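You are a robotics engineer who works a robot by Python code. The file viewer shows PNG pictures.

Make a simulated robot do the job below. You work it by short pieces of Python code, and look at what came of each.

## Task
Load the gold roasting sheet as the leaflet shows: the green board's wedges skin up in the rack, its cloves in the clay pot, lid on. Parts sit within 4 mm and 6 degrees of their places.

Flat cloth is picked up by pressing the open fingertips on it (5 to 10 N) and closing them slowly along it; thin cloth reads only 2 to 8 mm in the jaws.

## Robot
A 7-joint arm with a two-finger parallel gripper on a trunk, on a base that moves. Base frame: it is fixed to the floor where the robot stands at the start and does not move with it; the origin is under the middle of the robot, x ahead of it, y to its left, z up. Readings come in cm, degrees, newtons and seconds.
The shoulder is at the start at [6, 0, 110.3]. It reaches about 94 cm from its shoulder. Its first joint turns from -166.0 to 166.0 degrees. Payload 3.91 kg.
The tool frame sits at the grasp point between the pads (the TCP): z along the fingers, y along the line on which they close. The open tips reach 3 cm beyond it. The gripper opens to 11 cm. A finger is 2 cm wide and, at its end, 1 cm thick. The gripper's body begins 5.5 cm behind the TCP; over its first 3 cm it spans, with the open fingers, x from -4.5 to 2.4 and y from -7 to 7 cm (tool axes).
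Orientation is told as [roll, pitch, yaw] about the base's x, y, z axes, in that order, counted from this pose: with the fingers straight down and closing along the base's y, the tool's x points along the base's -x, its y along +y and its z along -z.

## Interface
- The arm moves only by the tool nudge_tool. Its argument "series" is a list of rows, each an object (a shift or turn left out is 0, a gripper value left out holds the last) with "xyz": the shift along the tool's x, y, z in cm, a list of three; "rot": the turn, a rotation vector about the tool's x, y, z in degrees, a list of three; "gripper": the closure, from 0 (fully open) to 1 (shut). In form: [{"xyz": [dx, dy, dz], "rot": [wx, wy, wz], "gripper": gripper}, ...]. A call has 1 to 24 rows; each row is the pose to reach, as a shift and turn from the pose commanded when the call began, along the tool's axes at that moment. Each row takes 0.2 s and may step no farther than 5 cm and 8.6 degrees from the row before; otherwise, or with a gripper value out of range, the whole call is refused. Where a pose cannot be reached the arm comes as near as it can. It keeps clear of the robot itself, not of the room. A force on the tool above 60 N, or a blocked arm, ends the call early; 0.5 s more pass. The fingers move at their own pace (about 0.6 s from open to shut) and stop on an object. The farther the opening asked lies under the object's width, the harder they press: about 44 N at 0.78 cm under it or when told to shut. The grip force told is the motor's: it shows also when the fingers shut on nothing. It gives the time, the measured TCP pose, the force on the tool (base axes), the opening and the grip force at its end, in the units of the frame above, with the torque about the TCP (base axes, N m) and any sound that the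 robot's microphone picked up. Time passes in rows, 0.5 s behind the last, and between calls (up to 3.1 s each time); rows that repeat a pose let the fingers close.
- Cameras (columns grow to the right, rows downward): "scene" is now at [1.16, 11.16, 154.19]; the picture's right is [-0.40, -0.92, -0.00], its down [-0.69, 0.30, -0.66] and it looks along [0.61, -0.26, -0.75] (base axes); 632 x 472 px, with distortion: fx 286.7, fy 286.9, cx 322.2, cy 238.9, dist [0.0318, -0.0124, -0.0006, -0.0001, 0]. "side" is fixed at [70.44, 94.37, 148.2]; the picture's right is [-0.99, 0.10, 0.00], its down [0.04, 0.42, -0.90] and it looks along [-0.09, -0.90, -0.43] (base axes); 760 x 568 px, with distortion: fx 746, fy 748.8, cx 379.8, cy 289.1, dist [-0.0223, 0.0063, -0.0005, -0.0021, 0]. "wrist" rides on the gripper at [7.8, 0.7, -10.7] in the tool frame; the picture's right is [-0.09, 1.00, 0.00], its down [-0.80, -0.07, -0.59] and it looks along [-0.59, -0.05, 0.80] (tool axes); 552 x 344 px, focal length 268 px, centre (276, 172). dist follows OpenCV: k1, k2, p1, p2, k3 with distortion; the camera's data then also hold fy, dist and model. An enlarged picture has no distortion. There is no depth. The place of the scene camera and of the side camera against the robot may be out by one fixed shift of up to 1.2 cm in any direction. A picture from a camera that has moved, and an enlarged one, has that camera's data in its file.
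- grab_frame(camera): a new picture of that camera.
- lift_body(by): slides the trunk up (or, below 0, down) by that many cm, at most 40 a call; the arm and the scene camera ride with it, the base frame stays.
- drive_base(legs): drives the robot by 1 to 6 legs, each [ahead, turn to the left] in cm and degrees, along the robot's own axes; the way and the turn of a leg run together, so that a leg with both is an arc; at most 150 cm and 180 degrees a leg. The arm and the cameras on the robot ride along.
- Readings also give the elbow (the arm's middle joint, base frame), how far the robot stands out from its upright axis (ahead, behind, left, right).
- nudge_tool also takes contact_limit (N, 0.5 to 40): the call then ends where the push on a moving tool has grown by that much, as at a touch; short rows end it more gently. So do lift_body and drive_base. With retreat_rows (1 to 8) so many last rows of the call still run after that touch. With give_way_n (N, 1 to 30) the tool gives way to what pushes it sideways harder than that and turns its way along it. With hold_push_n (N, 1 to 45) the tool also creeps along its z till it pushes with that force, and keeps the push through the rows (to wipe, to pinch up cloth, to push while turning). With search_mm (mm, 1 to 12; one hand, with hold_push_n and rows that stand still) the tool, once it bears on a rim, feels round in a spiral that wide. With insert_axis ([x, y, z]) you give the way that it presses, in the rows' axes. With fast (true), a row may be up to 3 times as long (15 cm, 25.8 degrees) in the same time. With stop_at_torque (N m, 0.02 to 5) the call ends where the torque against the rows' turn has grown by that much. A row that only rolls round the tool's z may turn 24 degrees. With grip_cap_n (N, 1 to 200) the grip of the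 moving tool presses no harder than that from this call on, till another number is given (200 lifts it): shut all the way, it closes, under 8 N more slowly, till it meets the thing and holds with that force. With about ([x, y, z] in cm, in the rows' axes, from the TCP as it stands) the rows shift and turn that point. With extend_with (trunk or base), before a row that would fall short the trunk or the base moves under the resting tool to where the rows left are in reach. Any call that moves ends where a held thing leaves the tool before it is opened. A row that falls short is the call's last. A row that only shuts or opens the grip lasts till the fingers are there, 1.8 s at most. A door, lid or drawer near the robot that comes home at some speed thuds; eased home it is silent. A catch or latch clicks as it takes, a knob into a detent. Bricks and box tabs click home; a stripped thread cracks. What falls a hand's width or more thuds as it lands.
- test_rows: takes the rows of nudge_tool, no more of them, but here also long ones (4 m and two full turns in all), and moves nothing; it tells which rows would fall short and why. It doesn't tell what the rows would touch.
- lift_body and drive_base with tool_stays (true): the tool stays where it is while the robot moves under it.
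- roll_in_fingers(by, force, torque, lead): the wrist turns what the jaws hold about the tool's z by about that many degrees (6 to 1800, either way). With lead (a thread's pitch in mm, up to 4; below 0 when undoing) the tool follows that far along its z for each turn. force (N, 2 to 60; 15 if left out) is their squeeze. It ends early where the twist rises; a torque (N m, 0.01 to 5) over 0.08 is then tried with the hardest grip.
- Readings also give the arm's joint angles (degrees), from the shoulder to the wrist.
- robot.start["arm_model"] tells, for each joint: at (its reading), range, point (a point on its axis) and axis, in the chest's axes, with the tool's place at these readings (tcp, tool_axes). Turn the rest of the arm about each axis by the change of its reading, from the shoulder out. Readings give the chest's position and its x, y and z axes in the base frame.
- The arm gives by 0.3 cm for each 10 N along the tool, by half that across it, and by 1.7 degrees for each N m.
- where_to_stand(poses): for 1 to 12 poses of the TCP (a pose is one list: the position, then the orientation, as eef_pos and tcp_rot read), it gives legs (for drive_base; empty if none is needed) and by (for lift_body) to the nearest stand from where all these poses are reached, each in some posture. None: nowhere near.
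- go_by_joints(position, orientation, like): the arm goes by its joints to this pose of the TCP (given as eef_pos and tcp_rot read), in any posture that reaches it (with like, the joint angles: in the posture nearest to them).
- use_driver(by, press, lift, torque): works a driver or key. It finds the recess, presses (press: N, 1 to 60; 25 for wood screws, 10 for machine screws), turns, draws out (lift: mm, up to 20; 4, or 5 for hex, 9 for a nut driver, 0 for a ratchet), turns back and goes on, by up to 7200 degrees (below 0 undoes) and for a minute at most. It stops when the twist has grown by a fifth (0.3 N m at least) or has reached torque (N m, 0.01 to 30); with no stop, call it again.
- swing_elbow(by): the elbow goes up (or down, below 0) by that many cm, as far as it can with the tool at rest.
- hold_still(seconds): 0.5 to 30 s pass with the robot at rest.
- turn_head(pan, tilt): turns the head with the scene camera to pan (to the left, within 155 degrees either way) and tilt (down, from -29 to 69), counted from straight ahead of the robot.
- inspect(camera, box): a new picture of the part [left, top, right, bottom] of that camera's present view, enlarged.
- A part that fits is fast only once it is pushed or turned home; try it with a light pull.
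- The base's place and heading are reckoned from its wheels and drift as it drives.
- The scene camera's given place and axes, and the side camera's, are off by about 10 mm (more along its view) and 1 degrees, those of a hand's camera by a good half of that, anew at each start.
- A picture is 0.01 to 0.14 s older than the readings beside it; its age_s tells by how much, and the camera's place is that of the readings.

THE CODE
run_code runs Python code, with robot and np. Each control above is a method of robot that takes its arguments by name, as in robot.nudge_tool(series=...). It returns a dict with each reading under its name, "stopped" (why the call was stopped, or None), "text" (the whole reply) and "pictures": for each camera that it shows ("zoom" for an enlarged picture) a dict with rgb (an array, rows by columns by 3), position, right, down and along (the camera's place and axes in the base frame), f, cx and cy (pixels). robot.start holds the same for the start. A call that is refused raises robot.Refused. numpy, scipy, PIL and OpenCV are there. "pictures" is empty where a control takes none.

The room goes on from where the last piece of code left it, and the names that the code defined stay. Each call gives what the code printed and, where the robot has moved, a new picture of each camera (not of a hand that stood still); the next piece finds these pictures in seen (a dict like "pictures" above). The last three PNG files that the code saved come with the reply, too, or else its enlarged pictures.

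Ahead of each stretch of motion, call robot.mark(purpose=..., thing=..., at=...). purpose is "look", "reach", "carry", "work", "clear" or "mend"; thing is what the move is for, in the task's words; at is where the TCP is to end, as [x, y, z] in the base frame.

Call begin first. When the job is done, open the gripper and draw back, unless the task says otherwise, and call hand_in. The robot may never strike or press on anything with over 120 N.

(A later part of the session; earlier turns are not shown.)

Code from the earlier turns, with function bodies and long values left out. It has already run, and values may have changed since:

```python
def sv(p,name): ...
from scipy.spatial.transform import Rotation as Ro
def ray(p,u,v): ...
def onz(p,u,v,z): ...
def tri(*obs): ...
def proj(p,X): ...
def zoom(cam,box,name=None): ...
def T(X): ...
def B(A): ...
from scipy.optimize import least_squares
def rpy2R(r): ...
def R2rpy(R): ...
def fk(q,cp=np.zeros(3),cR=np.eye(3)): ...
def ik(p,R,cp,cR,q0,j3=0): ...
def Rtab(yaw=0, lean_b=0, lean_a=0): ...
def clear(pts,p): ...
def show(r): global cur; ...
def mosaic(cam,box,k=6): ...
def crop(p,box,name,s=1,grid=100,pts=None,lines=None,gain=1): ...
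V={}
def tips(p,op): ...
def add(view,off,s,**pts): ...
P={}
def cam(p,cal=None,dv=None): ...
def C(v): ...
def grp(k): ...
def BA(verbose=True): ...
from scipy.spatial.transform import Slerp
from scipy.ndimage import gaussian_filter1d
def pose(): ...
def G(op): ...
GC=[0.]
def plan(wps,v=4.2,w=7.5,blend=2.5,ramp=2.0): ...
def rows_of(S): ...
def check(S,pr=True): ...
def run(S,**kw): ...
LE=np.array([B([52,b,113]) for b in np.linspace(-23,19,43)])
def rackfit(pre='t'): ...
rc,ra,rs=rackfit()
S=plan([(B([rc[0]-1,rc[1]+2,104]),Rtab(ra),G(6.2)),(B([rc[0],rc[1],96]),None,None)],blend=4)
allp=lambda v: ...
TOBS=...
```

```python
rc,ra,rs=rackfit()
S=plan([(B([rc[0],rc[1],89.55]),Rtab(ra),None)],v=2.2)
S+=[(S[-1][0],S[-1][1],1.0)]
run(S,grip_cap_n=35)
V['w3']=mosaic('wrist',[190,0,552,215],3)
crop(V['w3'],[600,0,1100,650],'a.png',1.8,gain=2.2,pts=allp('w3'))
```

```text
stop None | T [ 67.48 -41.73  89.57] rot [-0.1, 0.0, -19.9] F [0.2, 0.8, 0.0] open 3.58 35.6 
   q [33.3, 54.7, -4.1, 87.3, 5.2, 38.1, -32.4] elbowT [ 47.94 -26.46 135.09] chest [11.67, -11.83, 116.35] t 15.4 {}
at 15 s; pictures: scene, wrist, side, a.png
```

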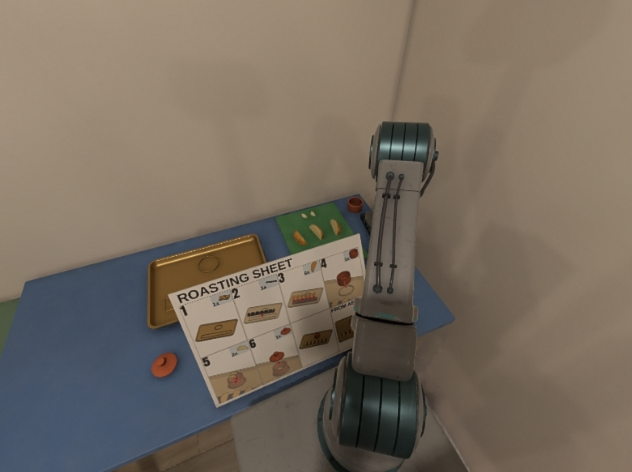

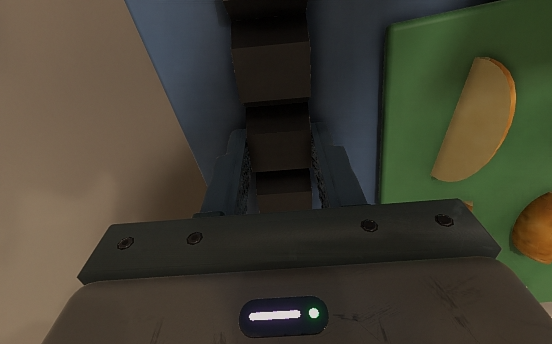

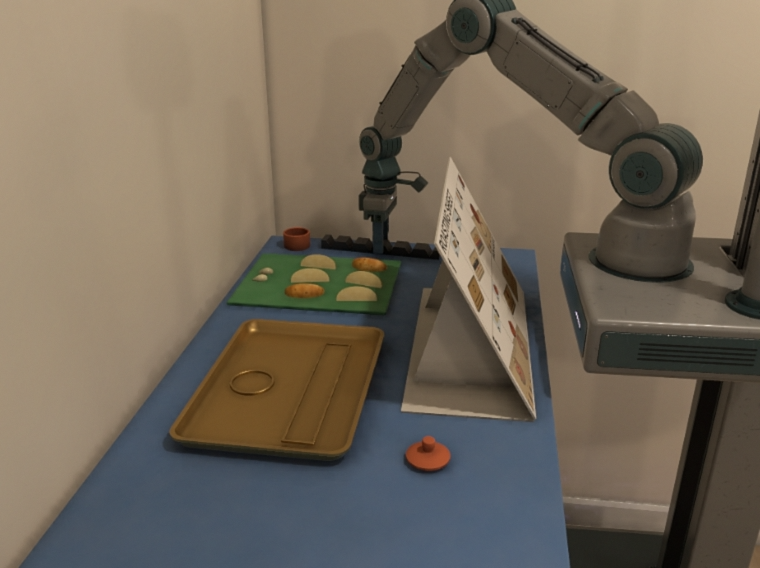

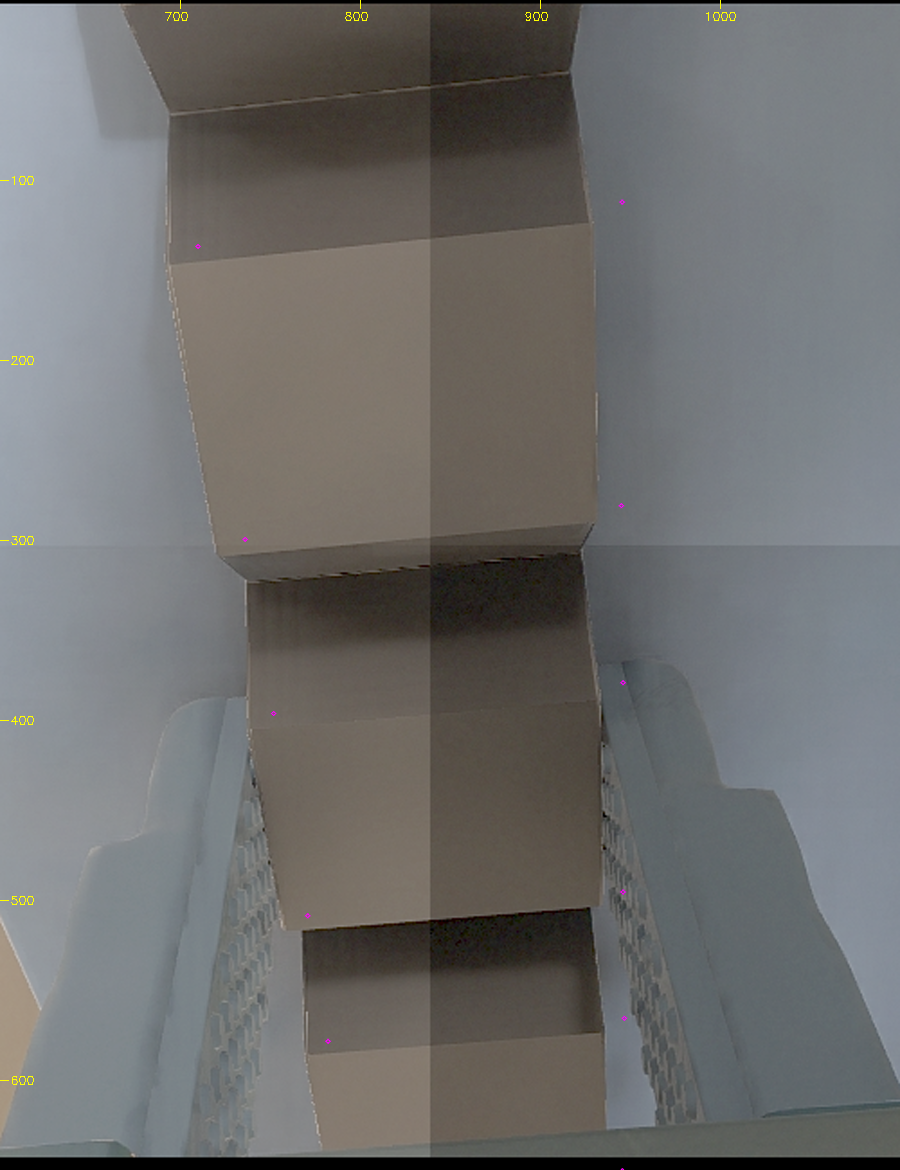

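```python
V['s3']=mosaic('side',[315,180,440,270],6)
fc=np.mean([T(P[k]) for k in('Ffl','Ffr','Fnl','Fnr')],0); d=T(P['Ffl']+P['Fnl']-P['Ffr']-P['Fnr']); fa=np.degrees(np.arctan2(d[1],d[0]));print(fc,fa)
S=plan([(B([rc[0],rc[1],97.5]),Rtab(ra),None),(B([70.5,-15,98]),Rtab(42),None),(B([fc[0],fc[1],97]),Rtab(fa),None),(B([fc[0],fc[1],91.2]),None,None)],v=4.2,w=7.5,blend=2.5);check(S)
robot.mark(purpose='carry',thing='rack',at=list(B([fc[0],fc[1],89.8])))
run(S)
```

```text
[69.09 14.65 86.45] 89.33844594799503
19 rows; arm clear 12.5 hand clear 9.8 q end [-27.  49.  -4.  96.   5.  35. -68.] e 0.0 | every row is in reach
stop None | T [69.28 14.75 90.96] rot [-0.3, 0.4, 75.2] F [0.4, 0.0, -4.3] open 3.58 35.7 
   q [-13.4, 50.6, 15.5, 96.0, -21.1, 36.2, -47.2] elbowT [ 50.47   0.11 137.59] chest [11.68, -11.81, 116.35] t 19.8 {}
at 20 s; pictures: scene, wrist, side, 095_zoom.png
```

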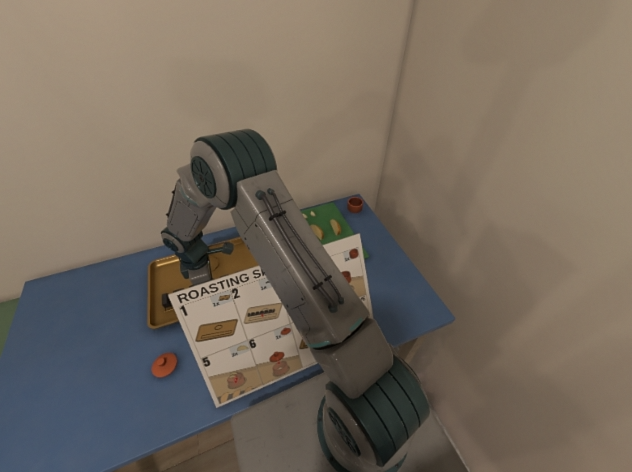

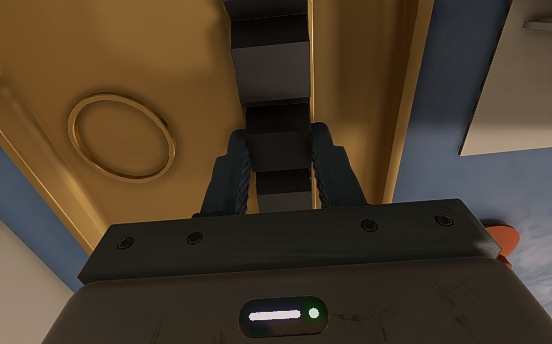

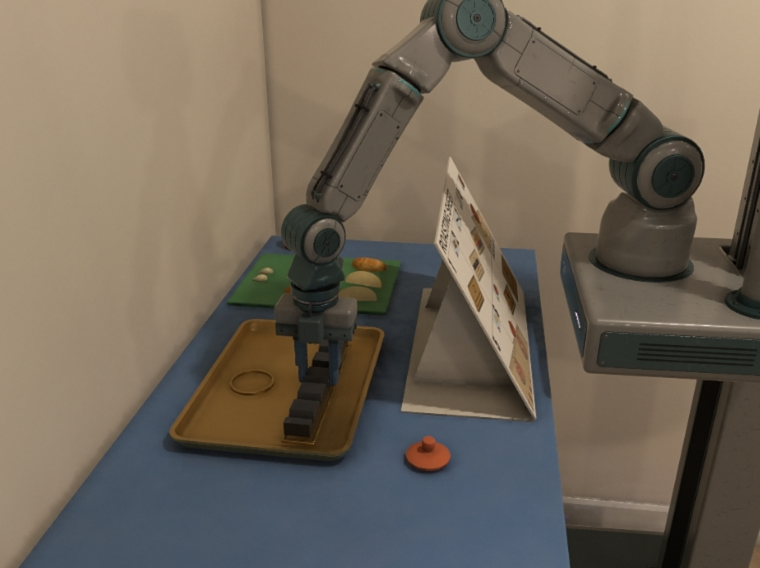

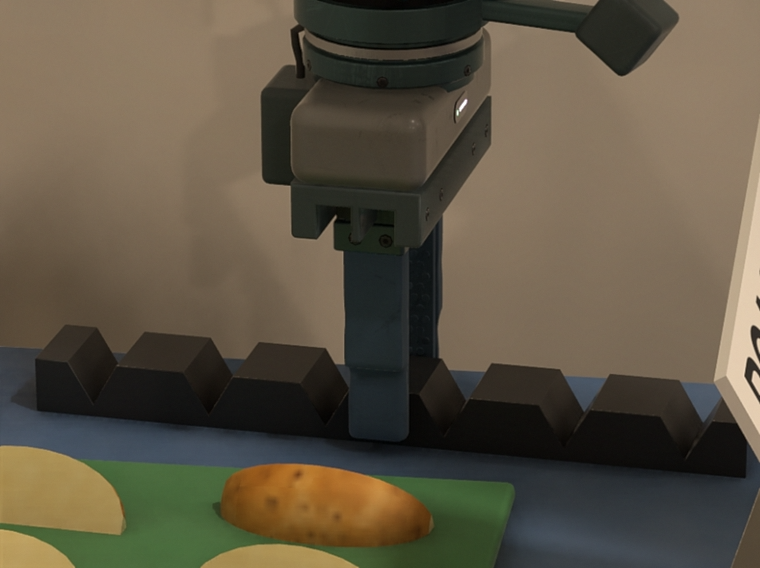

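```python
V['s4']=mosaic('side',[255,300,380,470],6)
V['w4']=mosaic('wrist',[40,0,552,270],3)
V['h4']=mosaic('scene',[140,250,245,328],6)
FP=lambda v:proj(C(v),[P[k] for k in('Ffl','Ffr','Fnl','Fnr','Fring')])
crop(V['s4'],[1620,2020,2180,2700],'a.png',2,50,gain=1.8,pts=np.vstack([FP('s4'),proj(C('s4'),tips(V['s4'],3.58))]))
def circ(c,r,n=60): return np.array(c)+r*np.array([[np.cos(t),np.sin(t),0] for t in np.linspace(0,2*np.pi,n)])
crop(V['w4'],[150,0,1450,650],'b.png',1.1,gain=1.5,lines=[proj(C('w4'),circ(P['Fring'],3.3)),proj(C('w4'),np.linspace(P['Fnr'],P['Fnl'],20)[3:]),proj(C('w4'),np.linspace(P['Ffr'],P['Ffl'],20)[3:])])
crop(V['h4'],[900,1680,1200,1900],'c.png',3,50,gain=1.8,pts=FP('h4'))
```

```text
at 20 s; pictures: a.png, b.png, c.png
```

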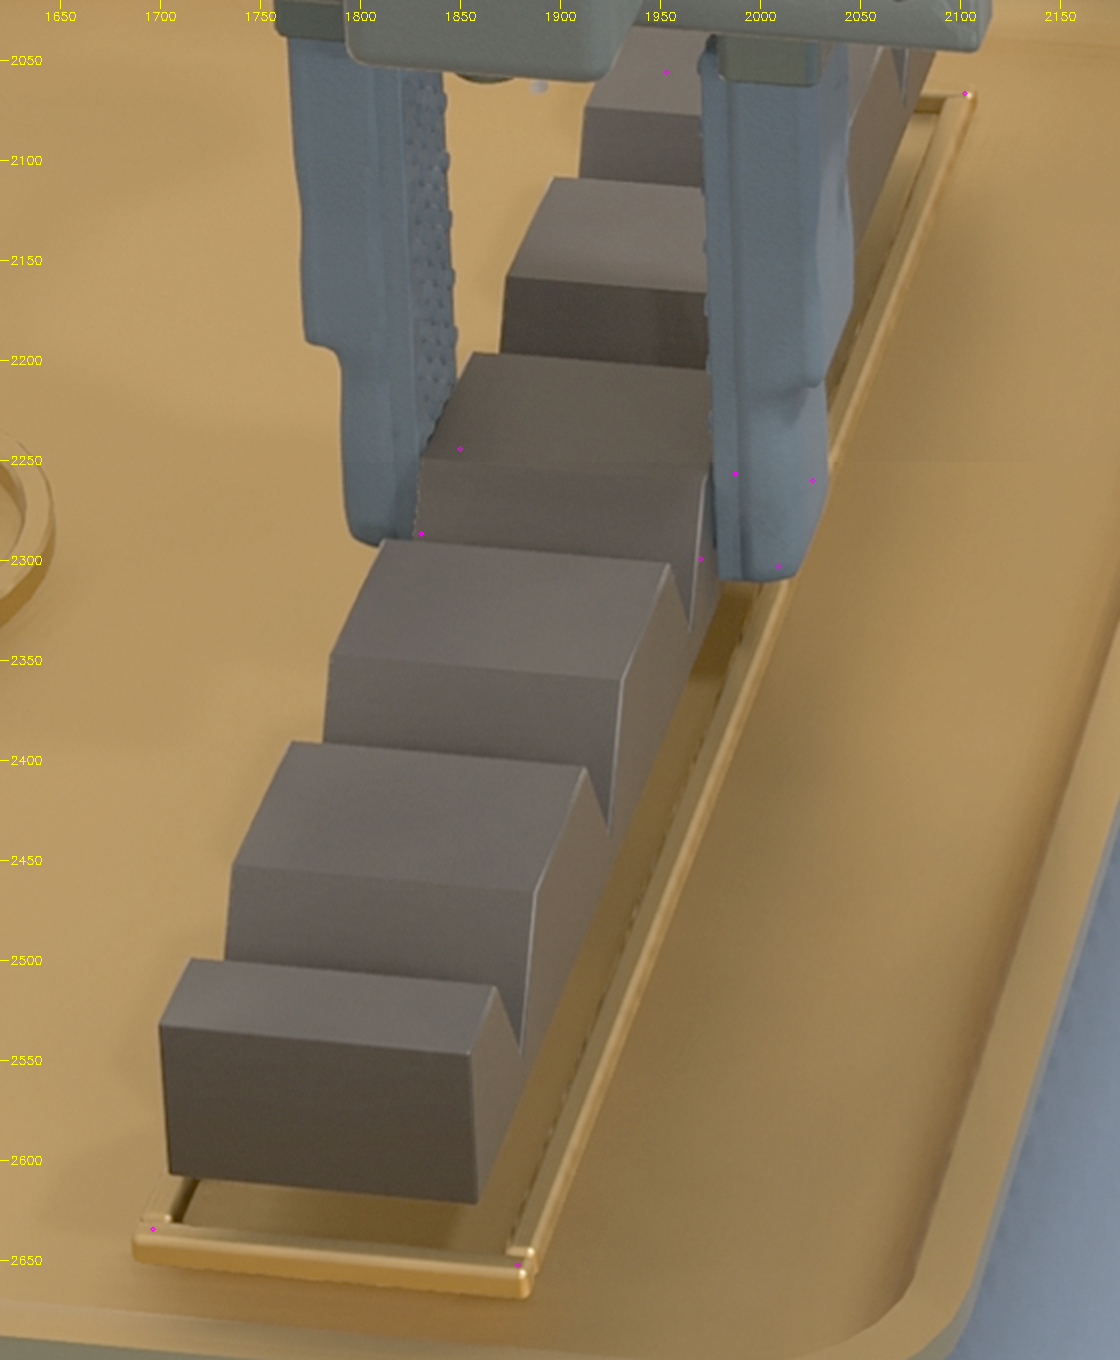

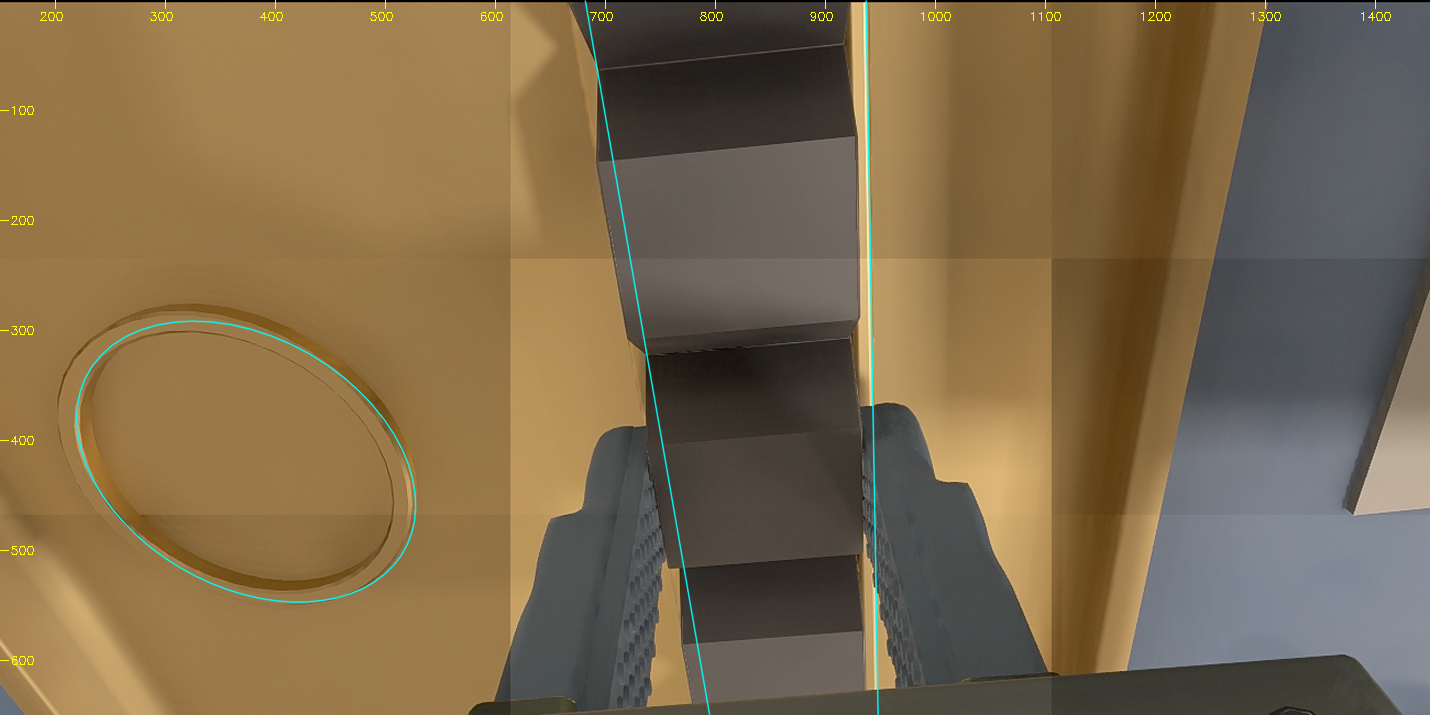

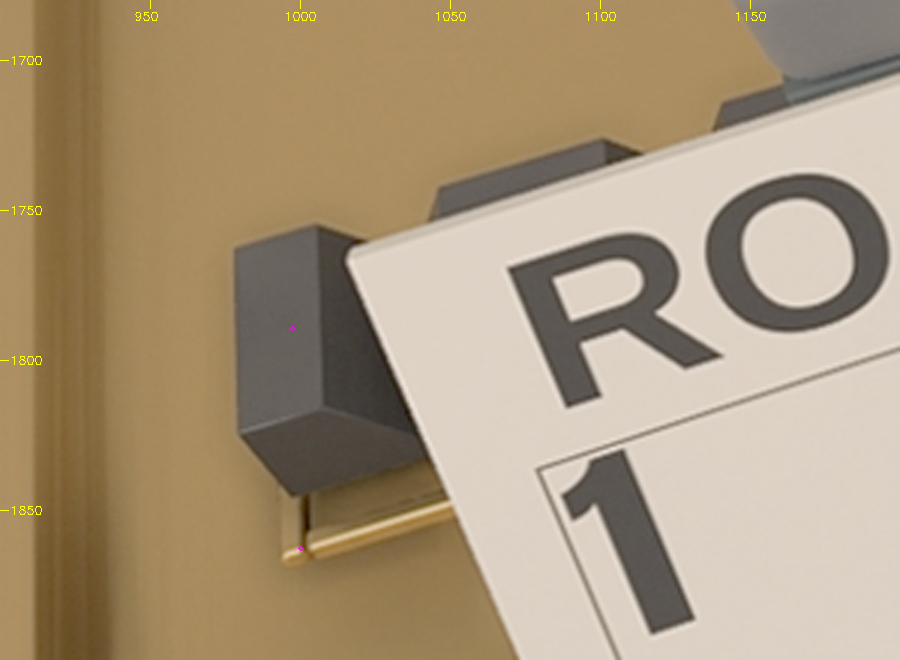

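```python
def rackpt(k,sc_=1):
    i=int(k[1])
    if k[0]=='b': return sc_*np.array([13.24*(1 if i==6 else -1),1.78 if k[2]=='l' else -1.78,-2.04])
    s=(i-3)*4.43+(1.283 if k[2]=='f' else -1.283); s=np.clip(s,-13.24,13.24)
    return sc_*np.array([s,1.78 if k[3]=='l' else -1.78,0])
def cv_(off,s,**pts): return {k:((u+.5)/s-.5+off[0],(v+.5)/s-.5+off[1]) for k,(u,v) in pts.items()}
def fitrack(obs,x0):
    def f(x,rep=False):
        R=Ro.from_euler('xyz',x[3:6],degrees=True).as_matrix();r=[]
        for v,pts in obs.items():
            e=proj(C(v),[B(x[:3]+R@rackpt(k,x[6])) for k in pts])-np.array(list(pts.values()));r.append(e.ravel())
            if rep: print(v,e.mean(0),e.std(0))
        return np.r_[np.concatenate(r),(x[6]-1)*500]
    s=least_squares(f,np.r_[x0,1]);f(s.x,True);return s.x
ro={'s4':cv_((1620,2020),2,t6fr=(159,1024),t6fl=(470,1053),t6nr=(191,958),t6nl=(495,986),b6r=(169,1173),b6l=(477,1204),t5fr=(233,863),t5fl=(536,890),t5nr=(292,741),t5nl=(586,767),t4fr=(330,655),t4fl=(622,680),t4nr=(385,539),t4nl=(669,563),t3nr=(473,352),t2fr=(507,275),t2nr=(554,177),t1fr=(585,106)),
'h4':cv_((900,1680),3,t6fr=(234,249),t6nr=(317,224),t6nl=(323,408),t6fl=(239,433),b6l=(291,497),t5fr=(440,187),t5nr=(605,138)),
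'w4':cv_((600,0),1.8,t2nr=(168,264),t2nl=(592,222),t2fr=(218,557),t2fl=(596,522),t3nr=(248,730),t3nl=(599,699),t3fr=(282,930),t3fl=(601,907),t4nr=(304,1054),t4nl=(603,1032))}
x0=[69.2,14.7,89.2,0,0,89]
print(fitrack(ro,x0)); print(fitrack({k:ro[k] for k in('s4','h4')},x0)); print(fitrack({k:ro[k] for k in('w4',)},x0)); print(fitrack({'w3':ro['w4']},[67.5,-41.6,87.8,0,0,-6]))
print(fc,fa)
crop(V['w3'],[1200,100,1656,600],'a.png',2,pts=allp('w3'))
crop(V['s1'],[2350,2400,2500,2520],'b.png',4,50)
```

```text
s4 [-1.5   0.06] [1.21 0.7 ]
h4 [ 1.61 -0.45] [0.43 0.29]
w4 [ 2.2  -0.03] [1.7  1.03]
[69.23 14.68 89.22 -0.01  0.2  89.27  1.  ]
s4 [0. 0.] [0.46 0.72]
h4 [-0.03  0.01] [0.28 0.21]
[69.14 14.77 89.28  0.02  0.3  89.    1.  ]
w4 [0.01 0.01] [0.49 0.42]
[69.28 14.65 89.25 -0.4   0.7  88.66  1.  ]
w3 [0.01 0.01] [0.49 0.42]
[ 67.61 -41.91  87.96  -0.32   0.32  -6.33   1.  ]
[69.09 14.65 86.45] 89.33844594799503
at 20 s; pictures: a.png, b.png
```

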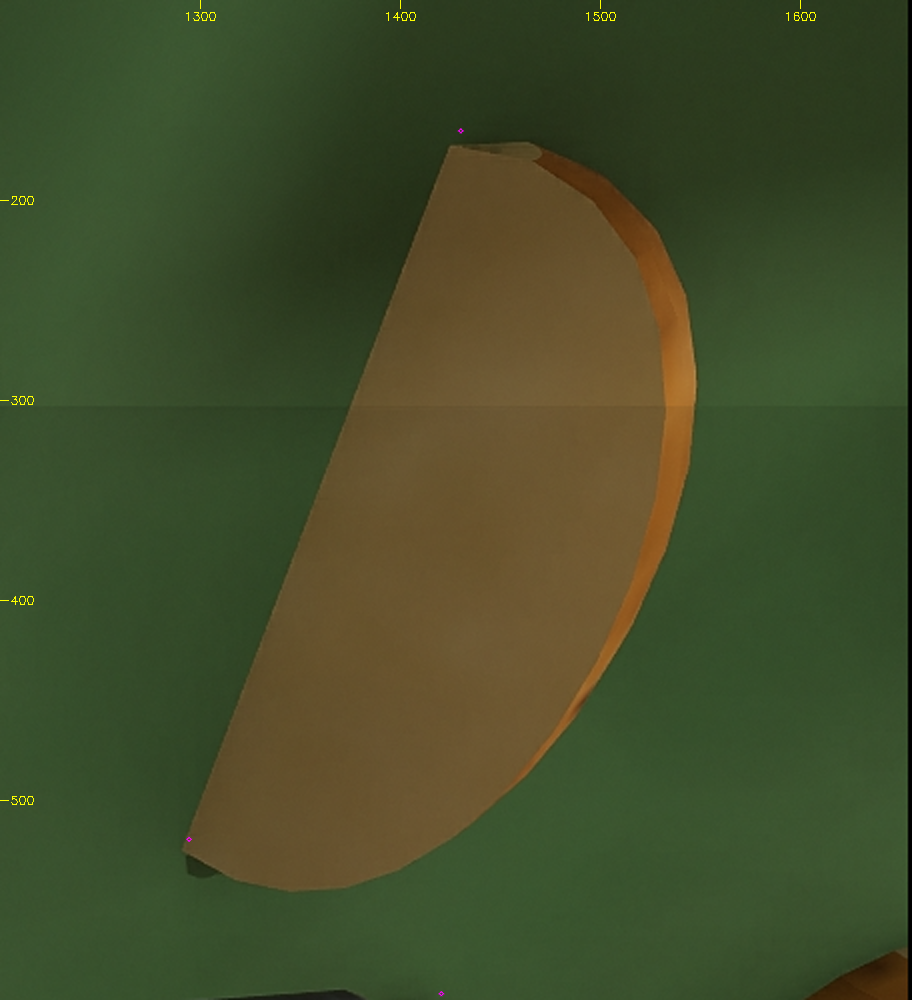

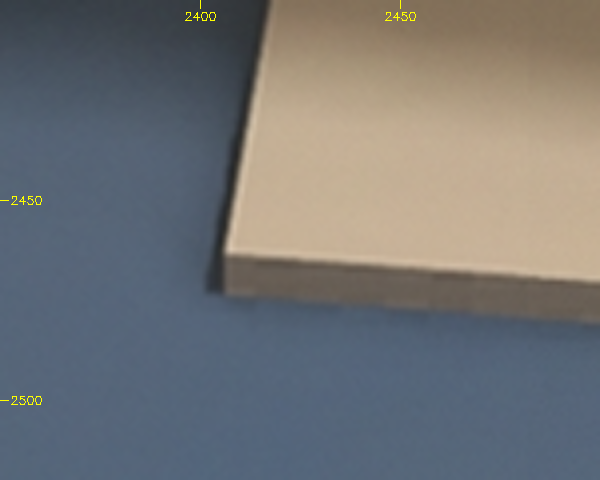

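```python
p,R=pose()
R1=Ro.from_rotvec(B([0.25,0,0.25]),degrees=True).as_matrix()@R
S=plan([(p+B([-0.08,-0.08,-0.5]),R1,None),(p+B([-0.08,-0.08,-1.45]),None,None)],v=0.35,blend=0.1,ramp=1)
r=run(S,contact_limit=4.5);print(r['text'])
V['s5']=mosaic('side',[255,300,380,470],6)
V['h5']=mosaic('scene',[140,250,245,328],6)
crop(V['s5'],[1620,2020,2180,2700],'a.png',2,50,gain=1.8)
crop(V['h5'],[900,1680,1200,1900],'c.png',3,50,gain=1.8)
```

```text
stop stopped in row 6: the force on the tool changed by as much as was asked; the commanded pose now lies on the row's line, as far along as the tool got | T [69.26 14.72 90.  ] rot [-0.2, 0.0, 75.6] F [0.0, 0.6, -4.3] open 3.58 35.6 
   q [-13.3, 51.8, 15.4, 95.6, -21.4, 35.3, -47.4] elbowT [ 50.84   0.23 137.15] chest [11.55, -11.79, 116.28] t 21.6 {}
clock: 21.6
eef_pos: [70.78, -2.1, 90.0]
tcp_rot: [-0.2, 0.0, 75.6]
wrist_force: [0.0, 0.6, -4.3]
wrist_torque: [0.02, 0.03, -0.04]
opening: 3.58
gripper_force: 35.6
joint angles: [-13.3, 51.8, 15.4, 95.6, -21.4, 35.3, -47.4]
elbow: [49.45, -11.82, 137.15]
joints allow a turn about the tool's z of: [280.0, -150.0]
trunk travel left (down, up): [-60.8, 0.2]
robot x, y, heading: [11.84, -11.91, -12.4]
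stands out: [61.6, 25.3, 28.3, 25.8]
chest position: [11.55, -11.79, 116.28]
chest axes: [[0.9761, -0.2172, -0.0004], [0.2172, 0.9761, -0.0003], [0.0004, 0.0002, 1.0]]
head pan, tilt: [-23.5, 48.7]
stopped in row 6: the force on the tool changed by as much as was asked; the commanded pose now lies on the row's line, as far along as the tool got
at 22 s; pictures: scene, wrist, side, a.png, c.png
```

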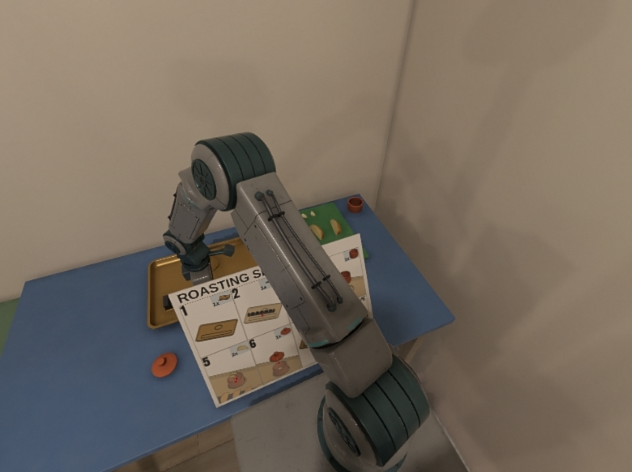

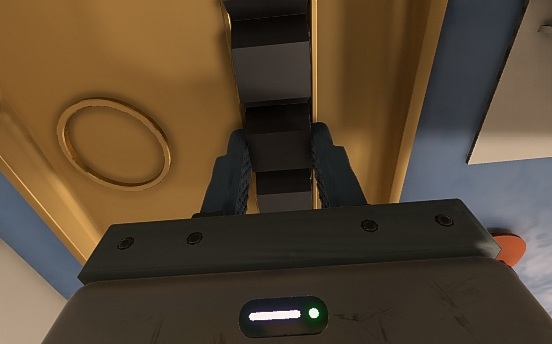

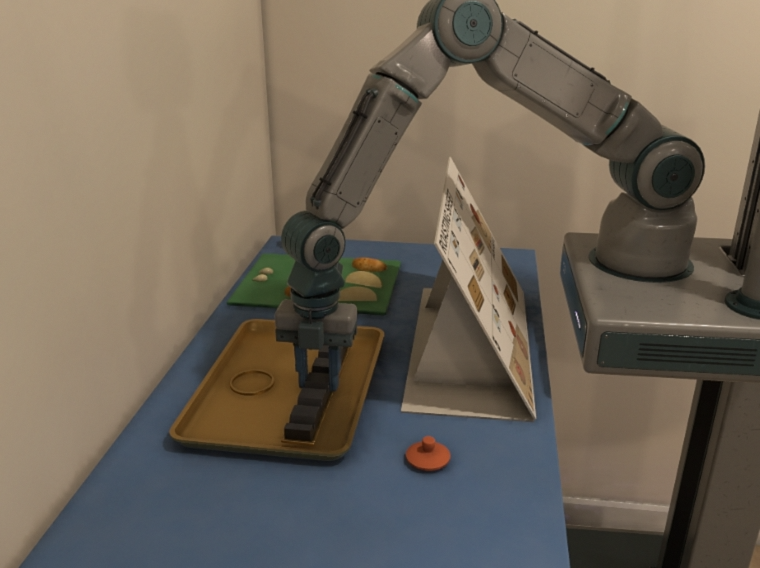

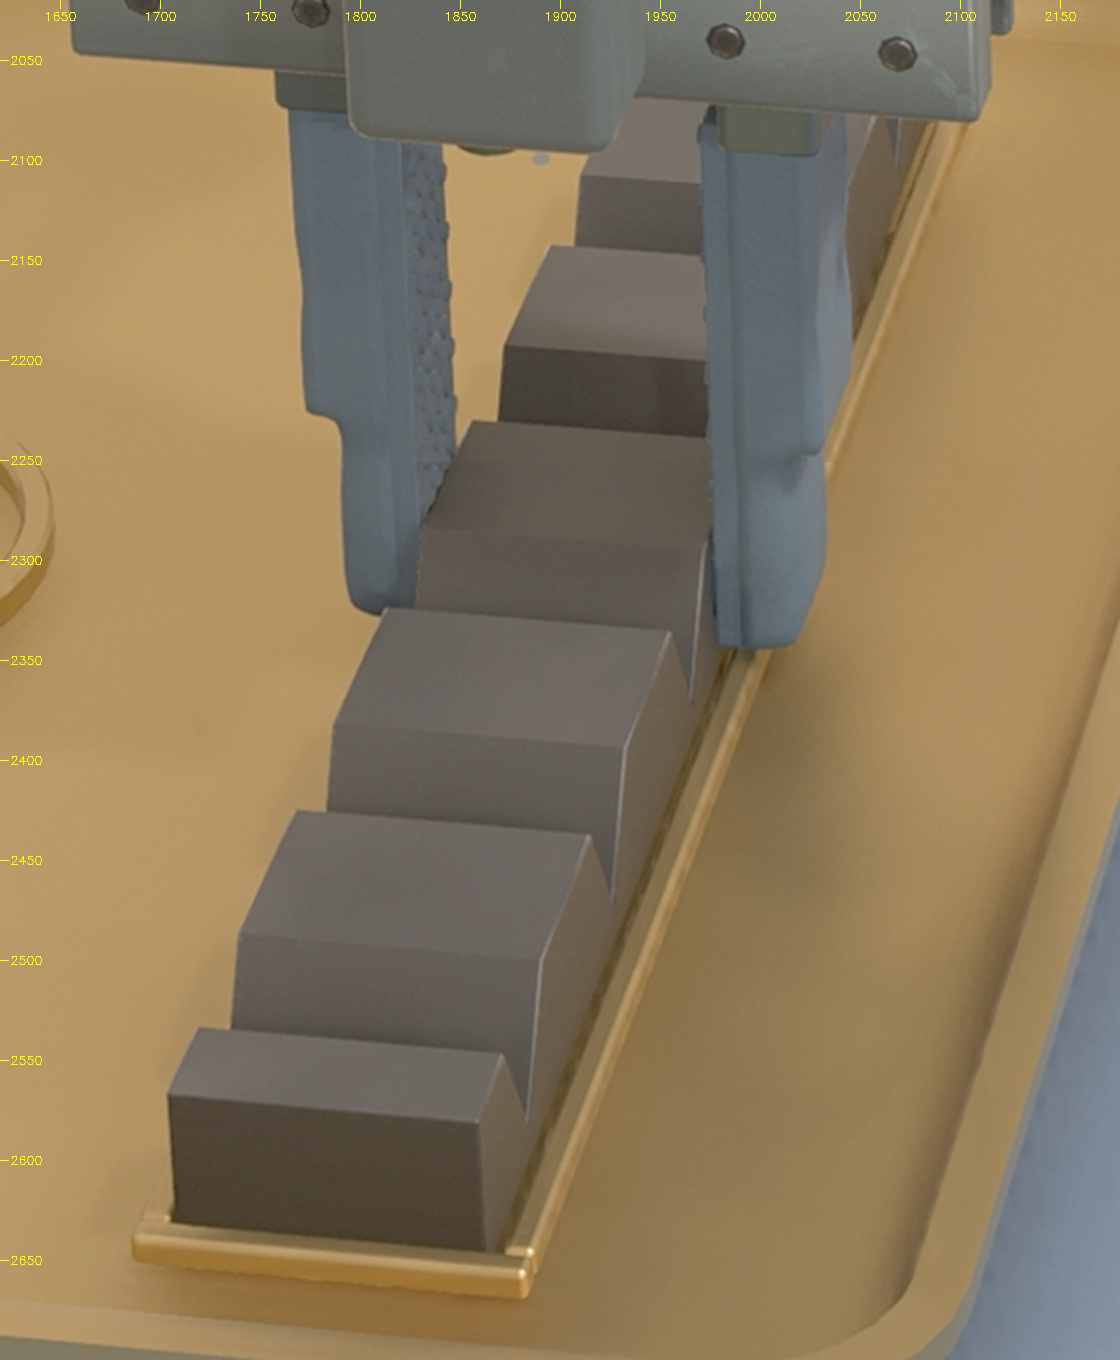

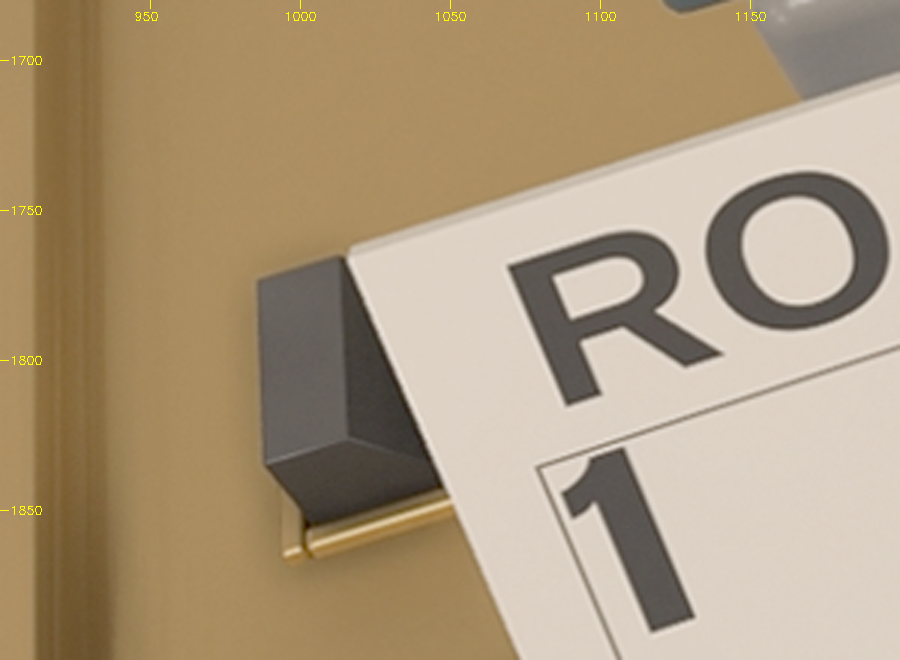

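```python
p,R=pose()
S=plan([(p+B([-0.03,-0.02,-0.3]),R,None)],v=0.3,ramp=1)
r=run(S);print(r['wrist_torque'])
V['s5']=mosaic('side',[255,380,380,470],6)
crop(V['s5'],[1620,2300,2180,2700],'a.png',2,50,gain=1.8)
```

```text
stop None | T [69.12 14.73 89.98] rot [-0.2, 0.0, 75.6] F [0.1, 0.9, 4.7] open 3.58 35.7 
   q [-13.3, 51.9, 15.4, 95.7, -21.4, 35.2, -47.4] elbowT [ 50.84   0.23 137.15] chest [11.5, -11.79, 116.31] t 22.3 {}
[0.12, 0.06, 0.02]
at 22 s; pictures: scene, wrist, side, a.png
```

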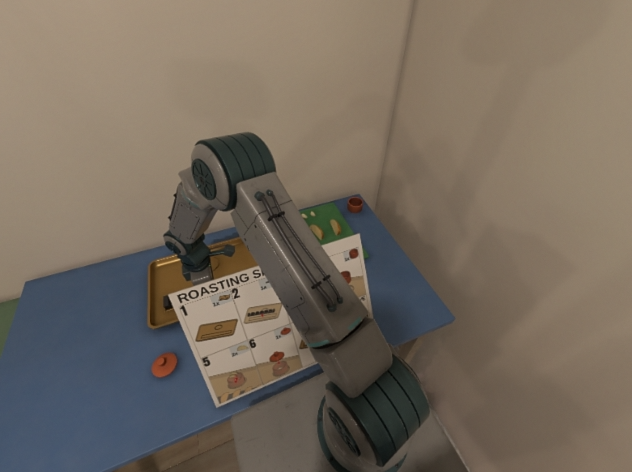

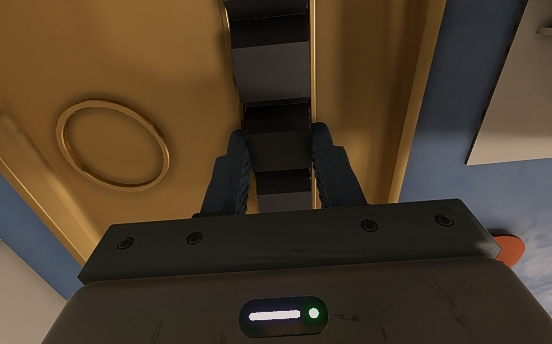

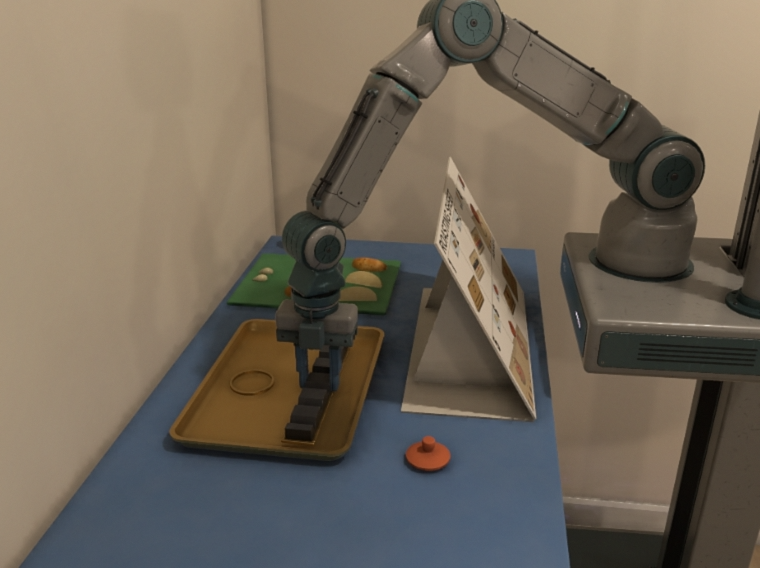

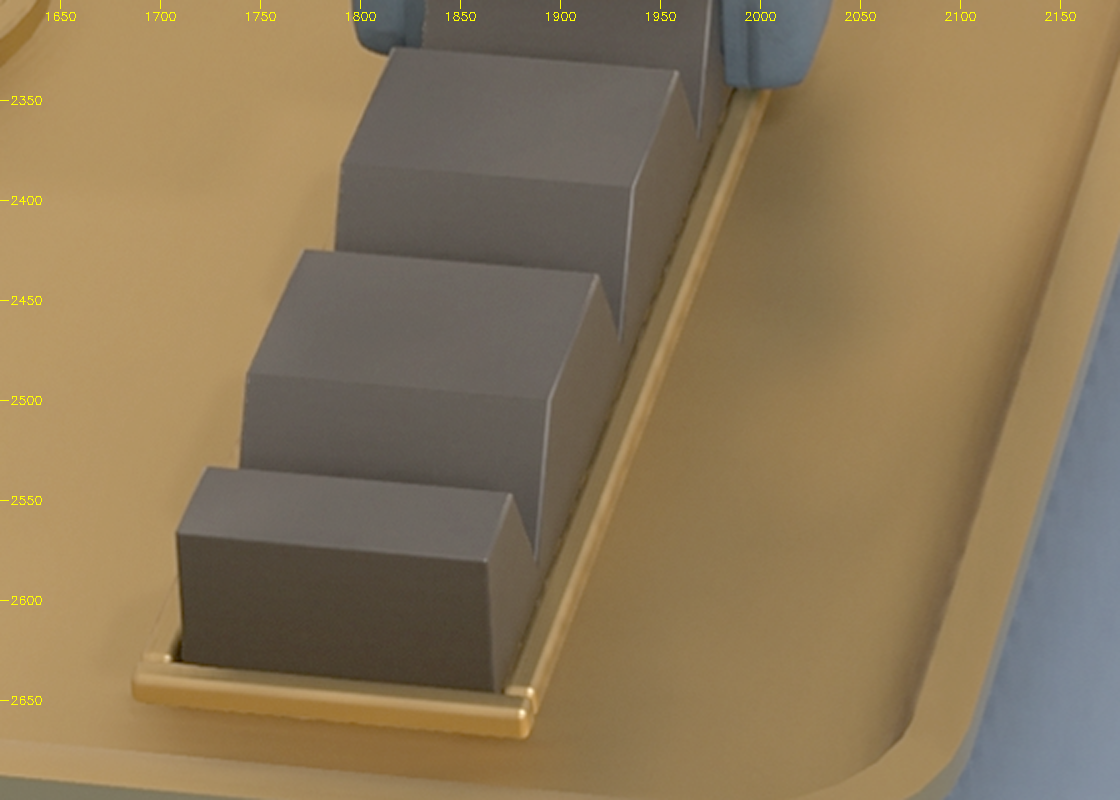

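```python
add('w3',(1200,100),2,nR0=(450,145),nR1=(183,850))
add('w4',(150,0),1.1,st2=(1353,514)); add('s1',(2350,2400),4,st2=(224,254))
# ring centre in w4 from its inner top edge
def fitcirc(v,uv,z):
    X=np.array([onz(C(v),u,w,z) for u,w in uv]); s=least_squares(lambda x:np.linalg.norm(X[:,:2]-x[:2],axis=1)-x[2],np.r_[X[:,:2].mean(0),3]); return np.r_[s.x[:2],z],s.x[2],s.fun.std()
TOBS+=[('s4',(-1,-1.79-.5,3),1620+378/2,2020+547/2,3),('s4',(-1,1.79+.5,3),1620+752/2,2020+582/2,3)]
BA()
for k in P:
    if k[0]!='t': print(k,T(P[k]),end='; ')
SK={'nL':-1,'nM':-1,'fM':-1,'fR':-1,'nR':1,'fL':1}
def wframe(n):
    a,b=P[n+'0'],P[n+'1'];c=(a+b)/2;e=(b-a);e[2]=0;e/=np.linalg.norm(e);u=np.cross([0,0,1],e)*SK[n];return c,e,u
def wlines(c,e,u,z,R=2.9,r0=0.78,ang=60,L=3.765):
    A=L/np.sqrt(1-(r0/R)**2);s=L*np.sin(np.linspace(-np.pi/2,np.pi/2,31));r=R*np.sqrt(1-(s/A)**2);out=[]
    for t in np.radians([0,ang]):
        out.append(np.vstack([c-L*e,c+s[:,None]*e+r[:,None]*(np.cos(t)*u+np.sin(t)*z),c+L*e,c-L*e]))
    return out
ez=np.array([0,0,1.])
WL=lambda v,**k:[proj(C(v),l) for n in SK for l in wlines(*wframe(n),ez,**k)]
crop(V['w3'],[1200,100,1656,600],'a.png',2,lines=WL('w3'))
crop(V['s1'],[1680,1500,2380,1830],'b.png',2,lines=WL('s1'))
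crop(V['w1'],[800,230,1280,660],'c.png',2.5,lines=WL('w1'))
```

```text
h1 rms 0.62 []
s1 rms 0.41 []
w1 rms 0.48 []
w2 rms 0.41 []
w3 rms 0.35 []
w4 rms 0.32 []
  tool s1 (0, 6.3, 3) [ 1.02 -0.57]
  tool s1 (1, -5.5, 3) [-0.65 -0.65]
  tool w1 (0.88, -5.5, 3) [3.99 2.74]
  tool w1 (-0.88, -5.5, 3) [ 1.59 -5.32]
  tool w1 (0.88, 5.5, 3) [-10.32   5.82]
  tool w1 (-0.88, 5.5, 3) [-7.66 -5.01]
  tool s2 (0, 3.9450000000000003, 3) [3.87 0.43]
  tool s2 (1, -3.145, 3) [-1.65  1.57]
  tool w2 (0.88, -3.145, 3) [7.   0.39]
  tool w2 (0.88, 3.145, 3) [0.09 1.35]
  tool s4 (-1, -2.29, 3) [ 5.36 -1.71]
  tool s4 (-1, 2.29, 3) [-2.4  -3.29]
scene [ 0.04 -0.15 -2.    0.62  0.67 -0.09] +- [0.58 0.48 0.18 0.26 0.32 0.14]
side [-0.72 -0.28  0.01 -0.13 -0.22  0.09] +- [0.17 0.17 0.18 0.07 0.07 0.07]
wrist [-0.41  0.14 -0.94  0.06  0.37  0.61] +- [0.05 0.06 0.06 0.13 0.1  0.09]
{'board': np.float64(86.6496611419701), 'frame': np.float64(86.57533458381495), 'racktop': np.float64(87.89819296775256)} [0.05 0.06 0.05]
{'w1': array([-0.01, -0.02,  0.04,  0.03, -0.02, -0.02]), 'w2': array([-0.04,  0.06, -0.03, -0.07, -0.03,  0.04]), 'w3': array([ 0.03, -0.03, -0.02,  0.04,  0.03, -0.01]), 'w4': array([ 0.02, -0.  , -0.01,  0.  ,  0.03, -0.  ])}
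Ffl [71.52 27.97 86.58]; Ffr [71.14  1.04 86.57]; Fnl [67.27 28.06 86.58]; Fnr [66.9   1.06 86.56]; Fring [79.86 14.41 86.59]; cL1 [ 90.71 -21.63  86.78]; cR1 [ 90.54 -25.51  86.74]; fL0 [ 75.43 -18.31  86.65]; fL1 [ 82.72 -17.19  86.65]; fM0 [ 75.4  -23.14  86.65]; fM1 [ 82.79 -21.63  86.65]; fR0 [ 75.29 -28.99  86.65]; fR1 [ 82.78 -29.82  86.65]; knob [51.61 28.78 89.1 ]; nL0 [ 64.86 -15.72  86.65]; nL1 [ 72.31 -14.78  86.65]; nM0 [ 64.88 -21.37  86.65]; nM1 [ 72.16 -23.22  86.65]; nR0 [ 64.79 -31.12  86.65]; nR1 [ 72.21 -32.33  86.65]; st [ 56.75 -23.58  86.1 ]; st2 [56.41 18.42 86.09];
at 22 s; pictures: a.png, b.png, c.png
```

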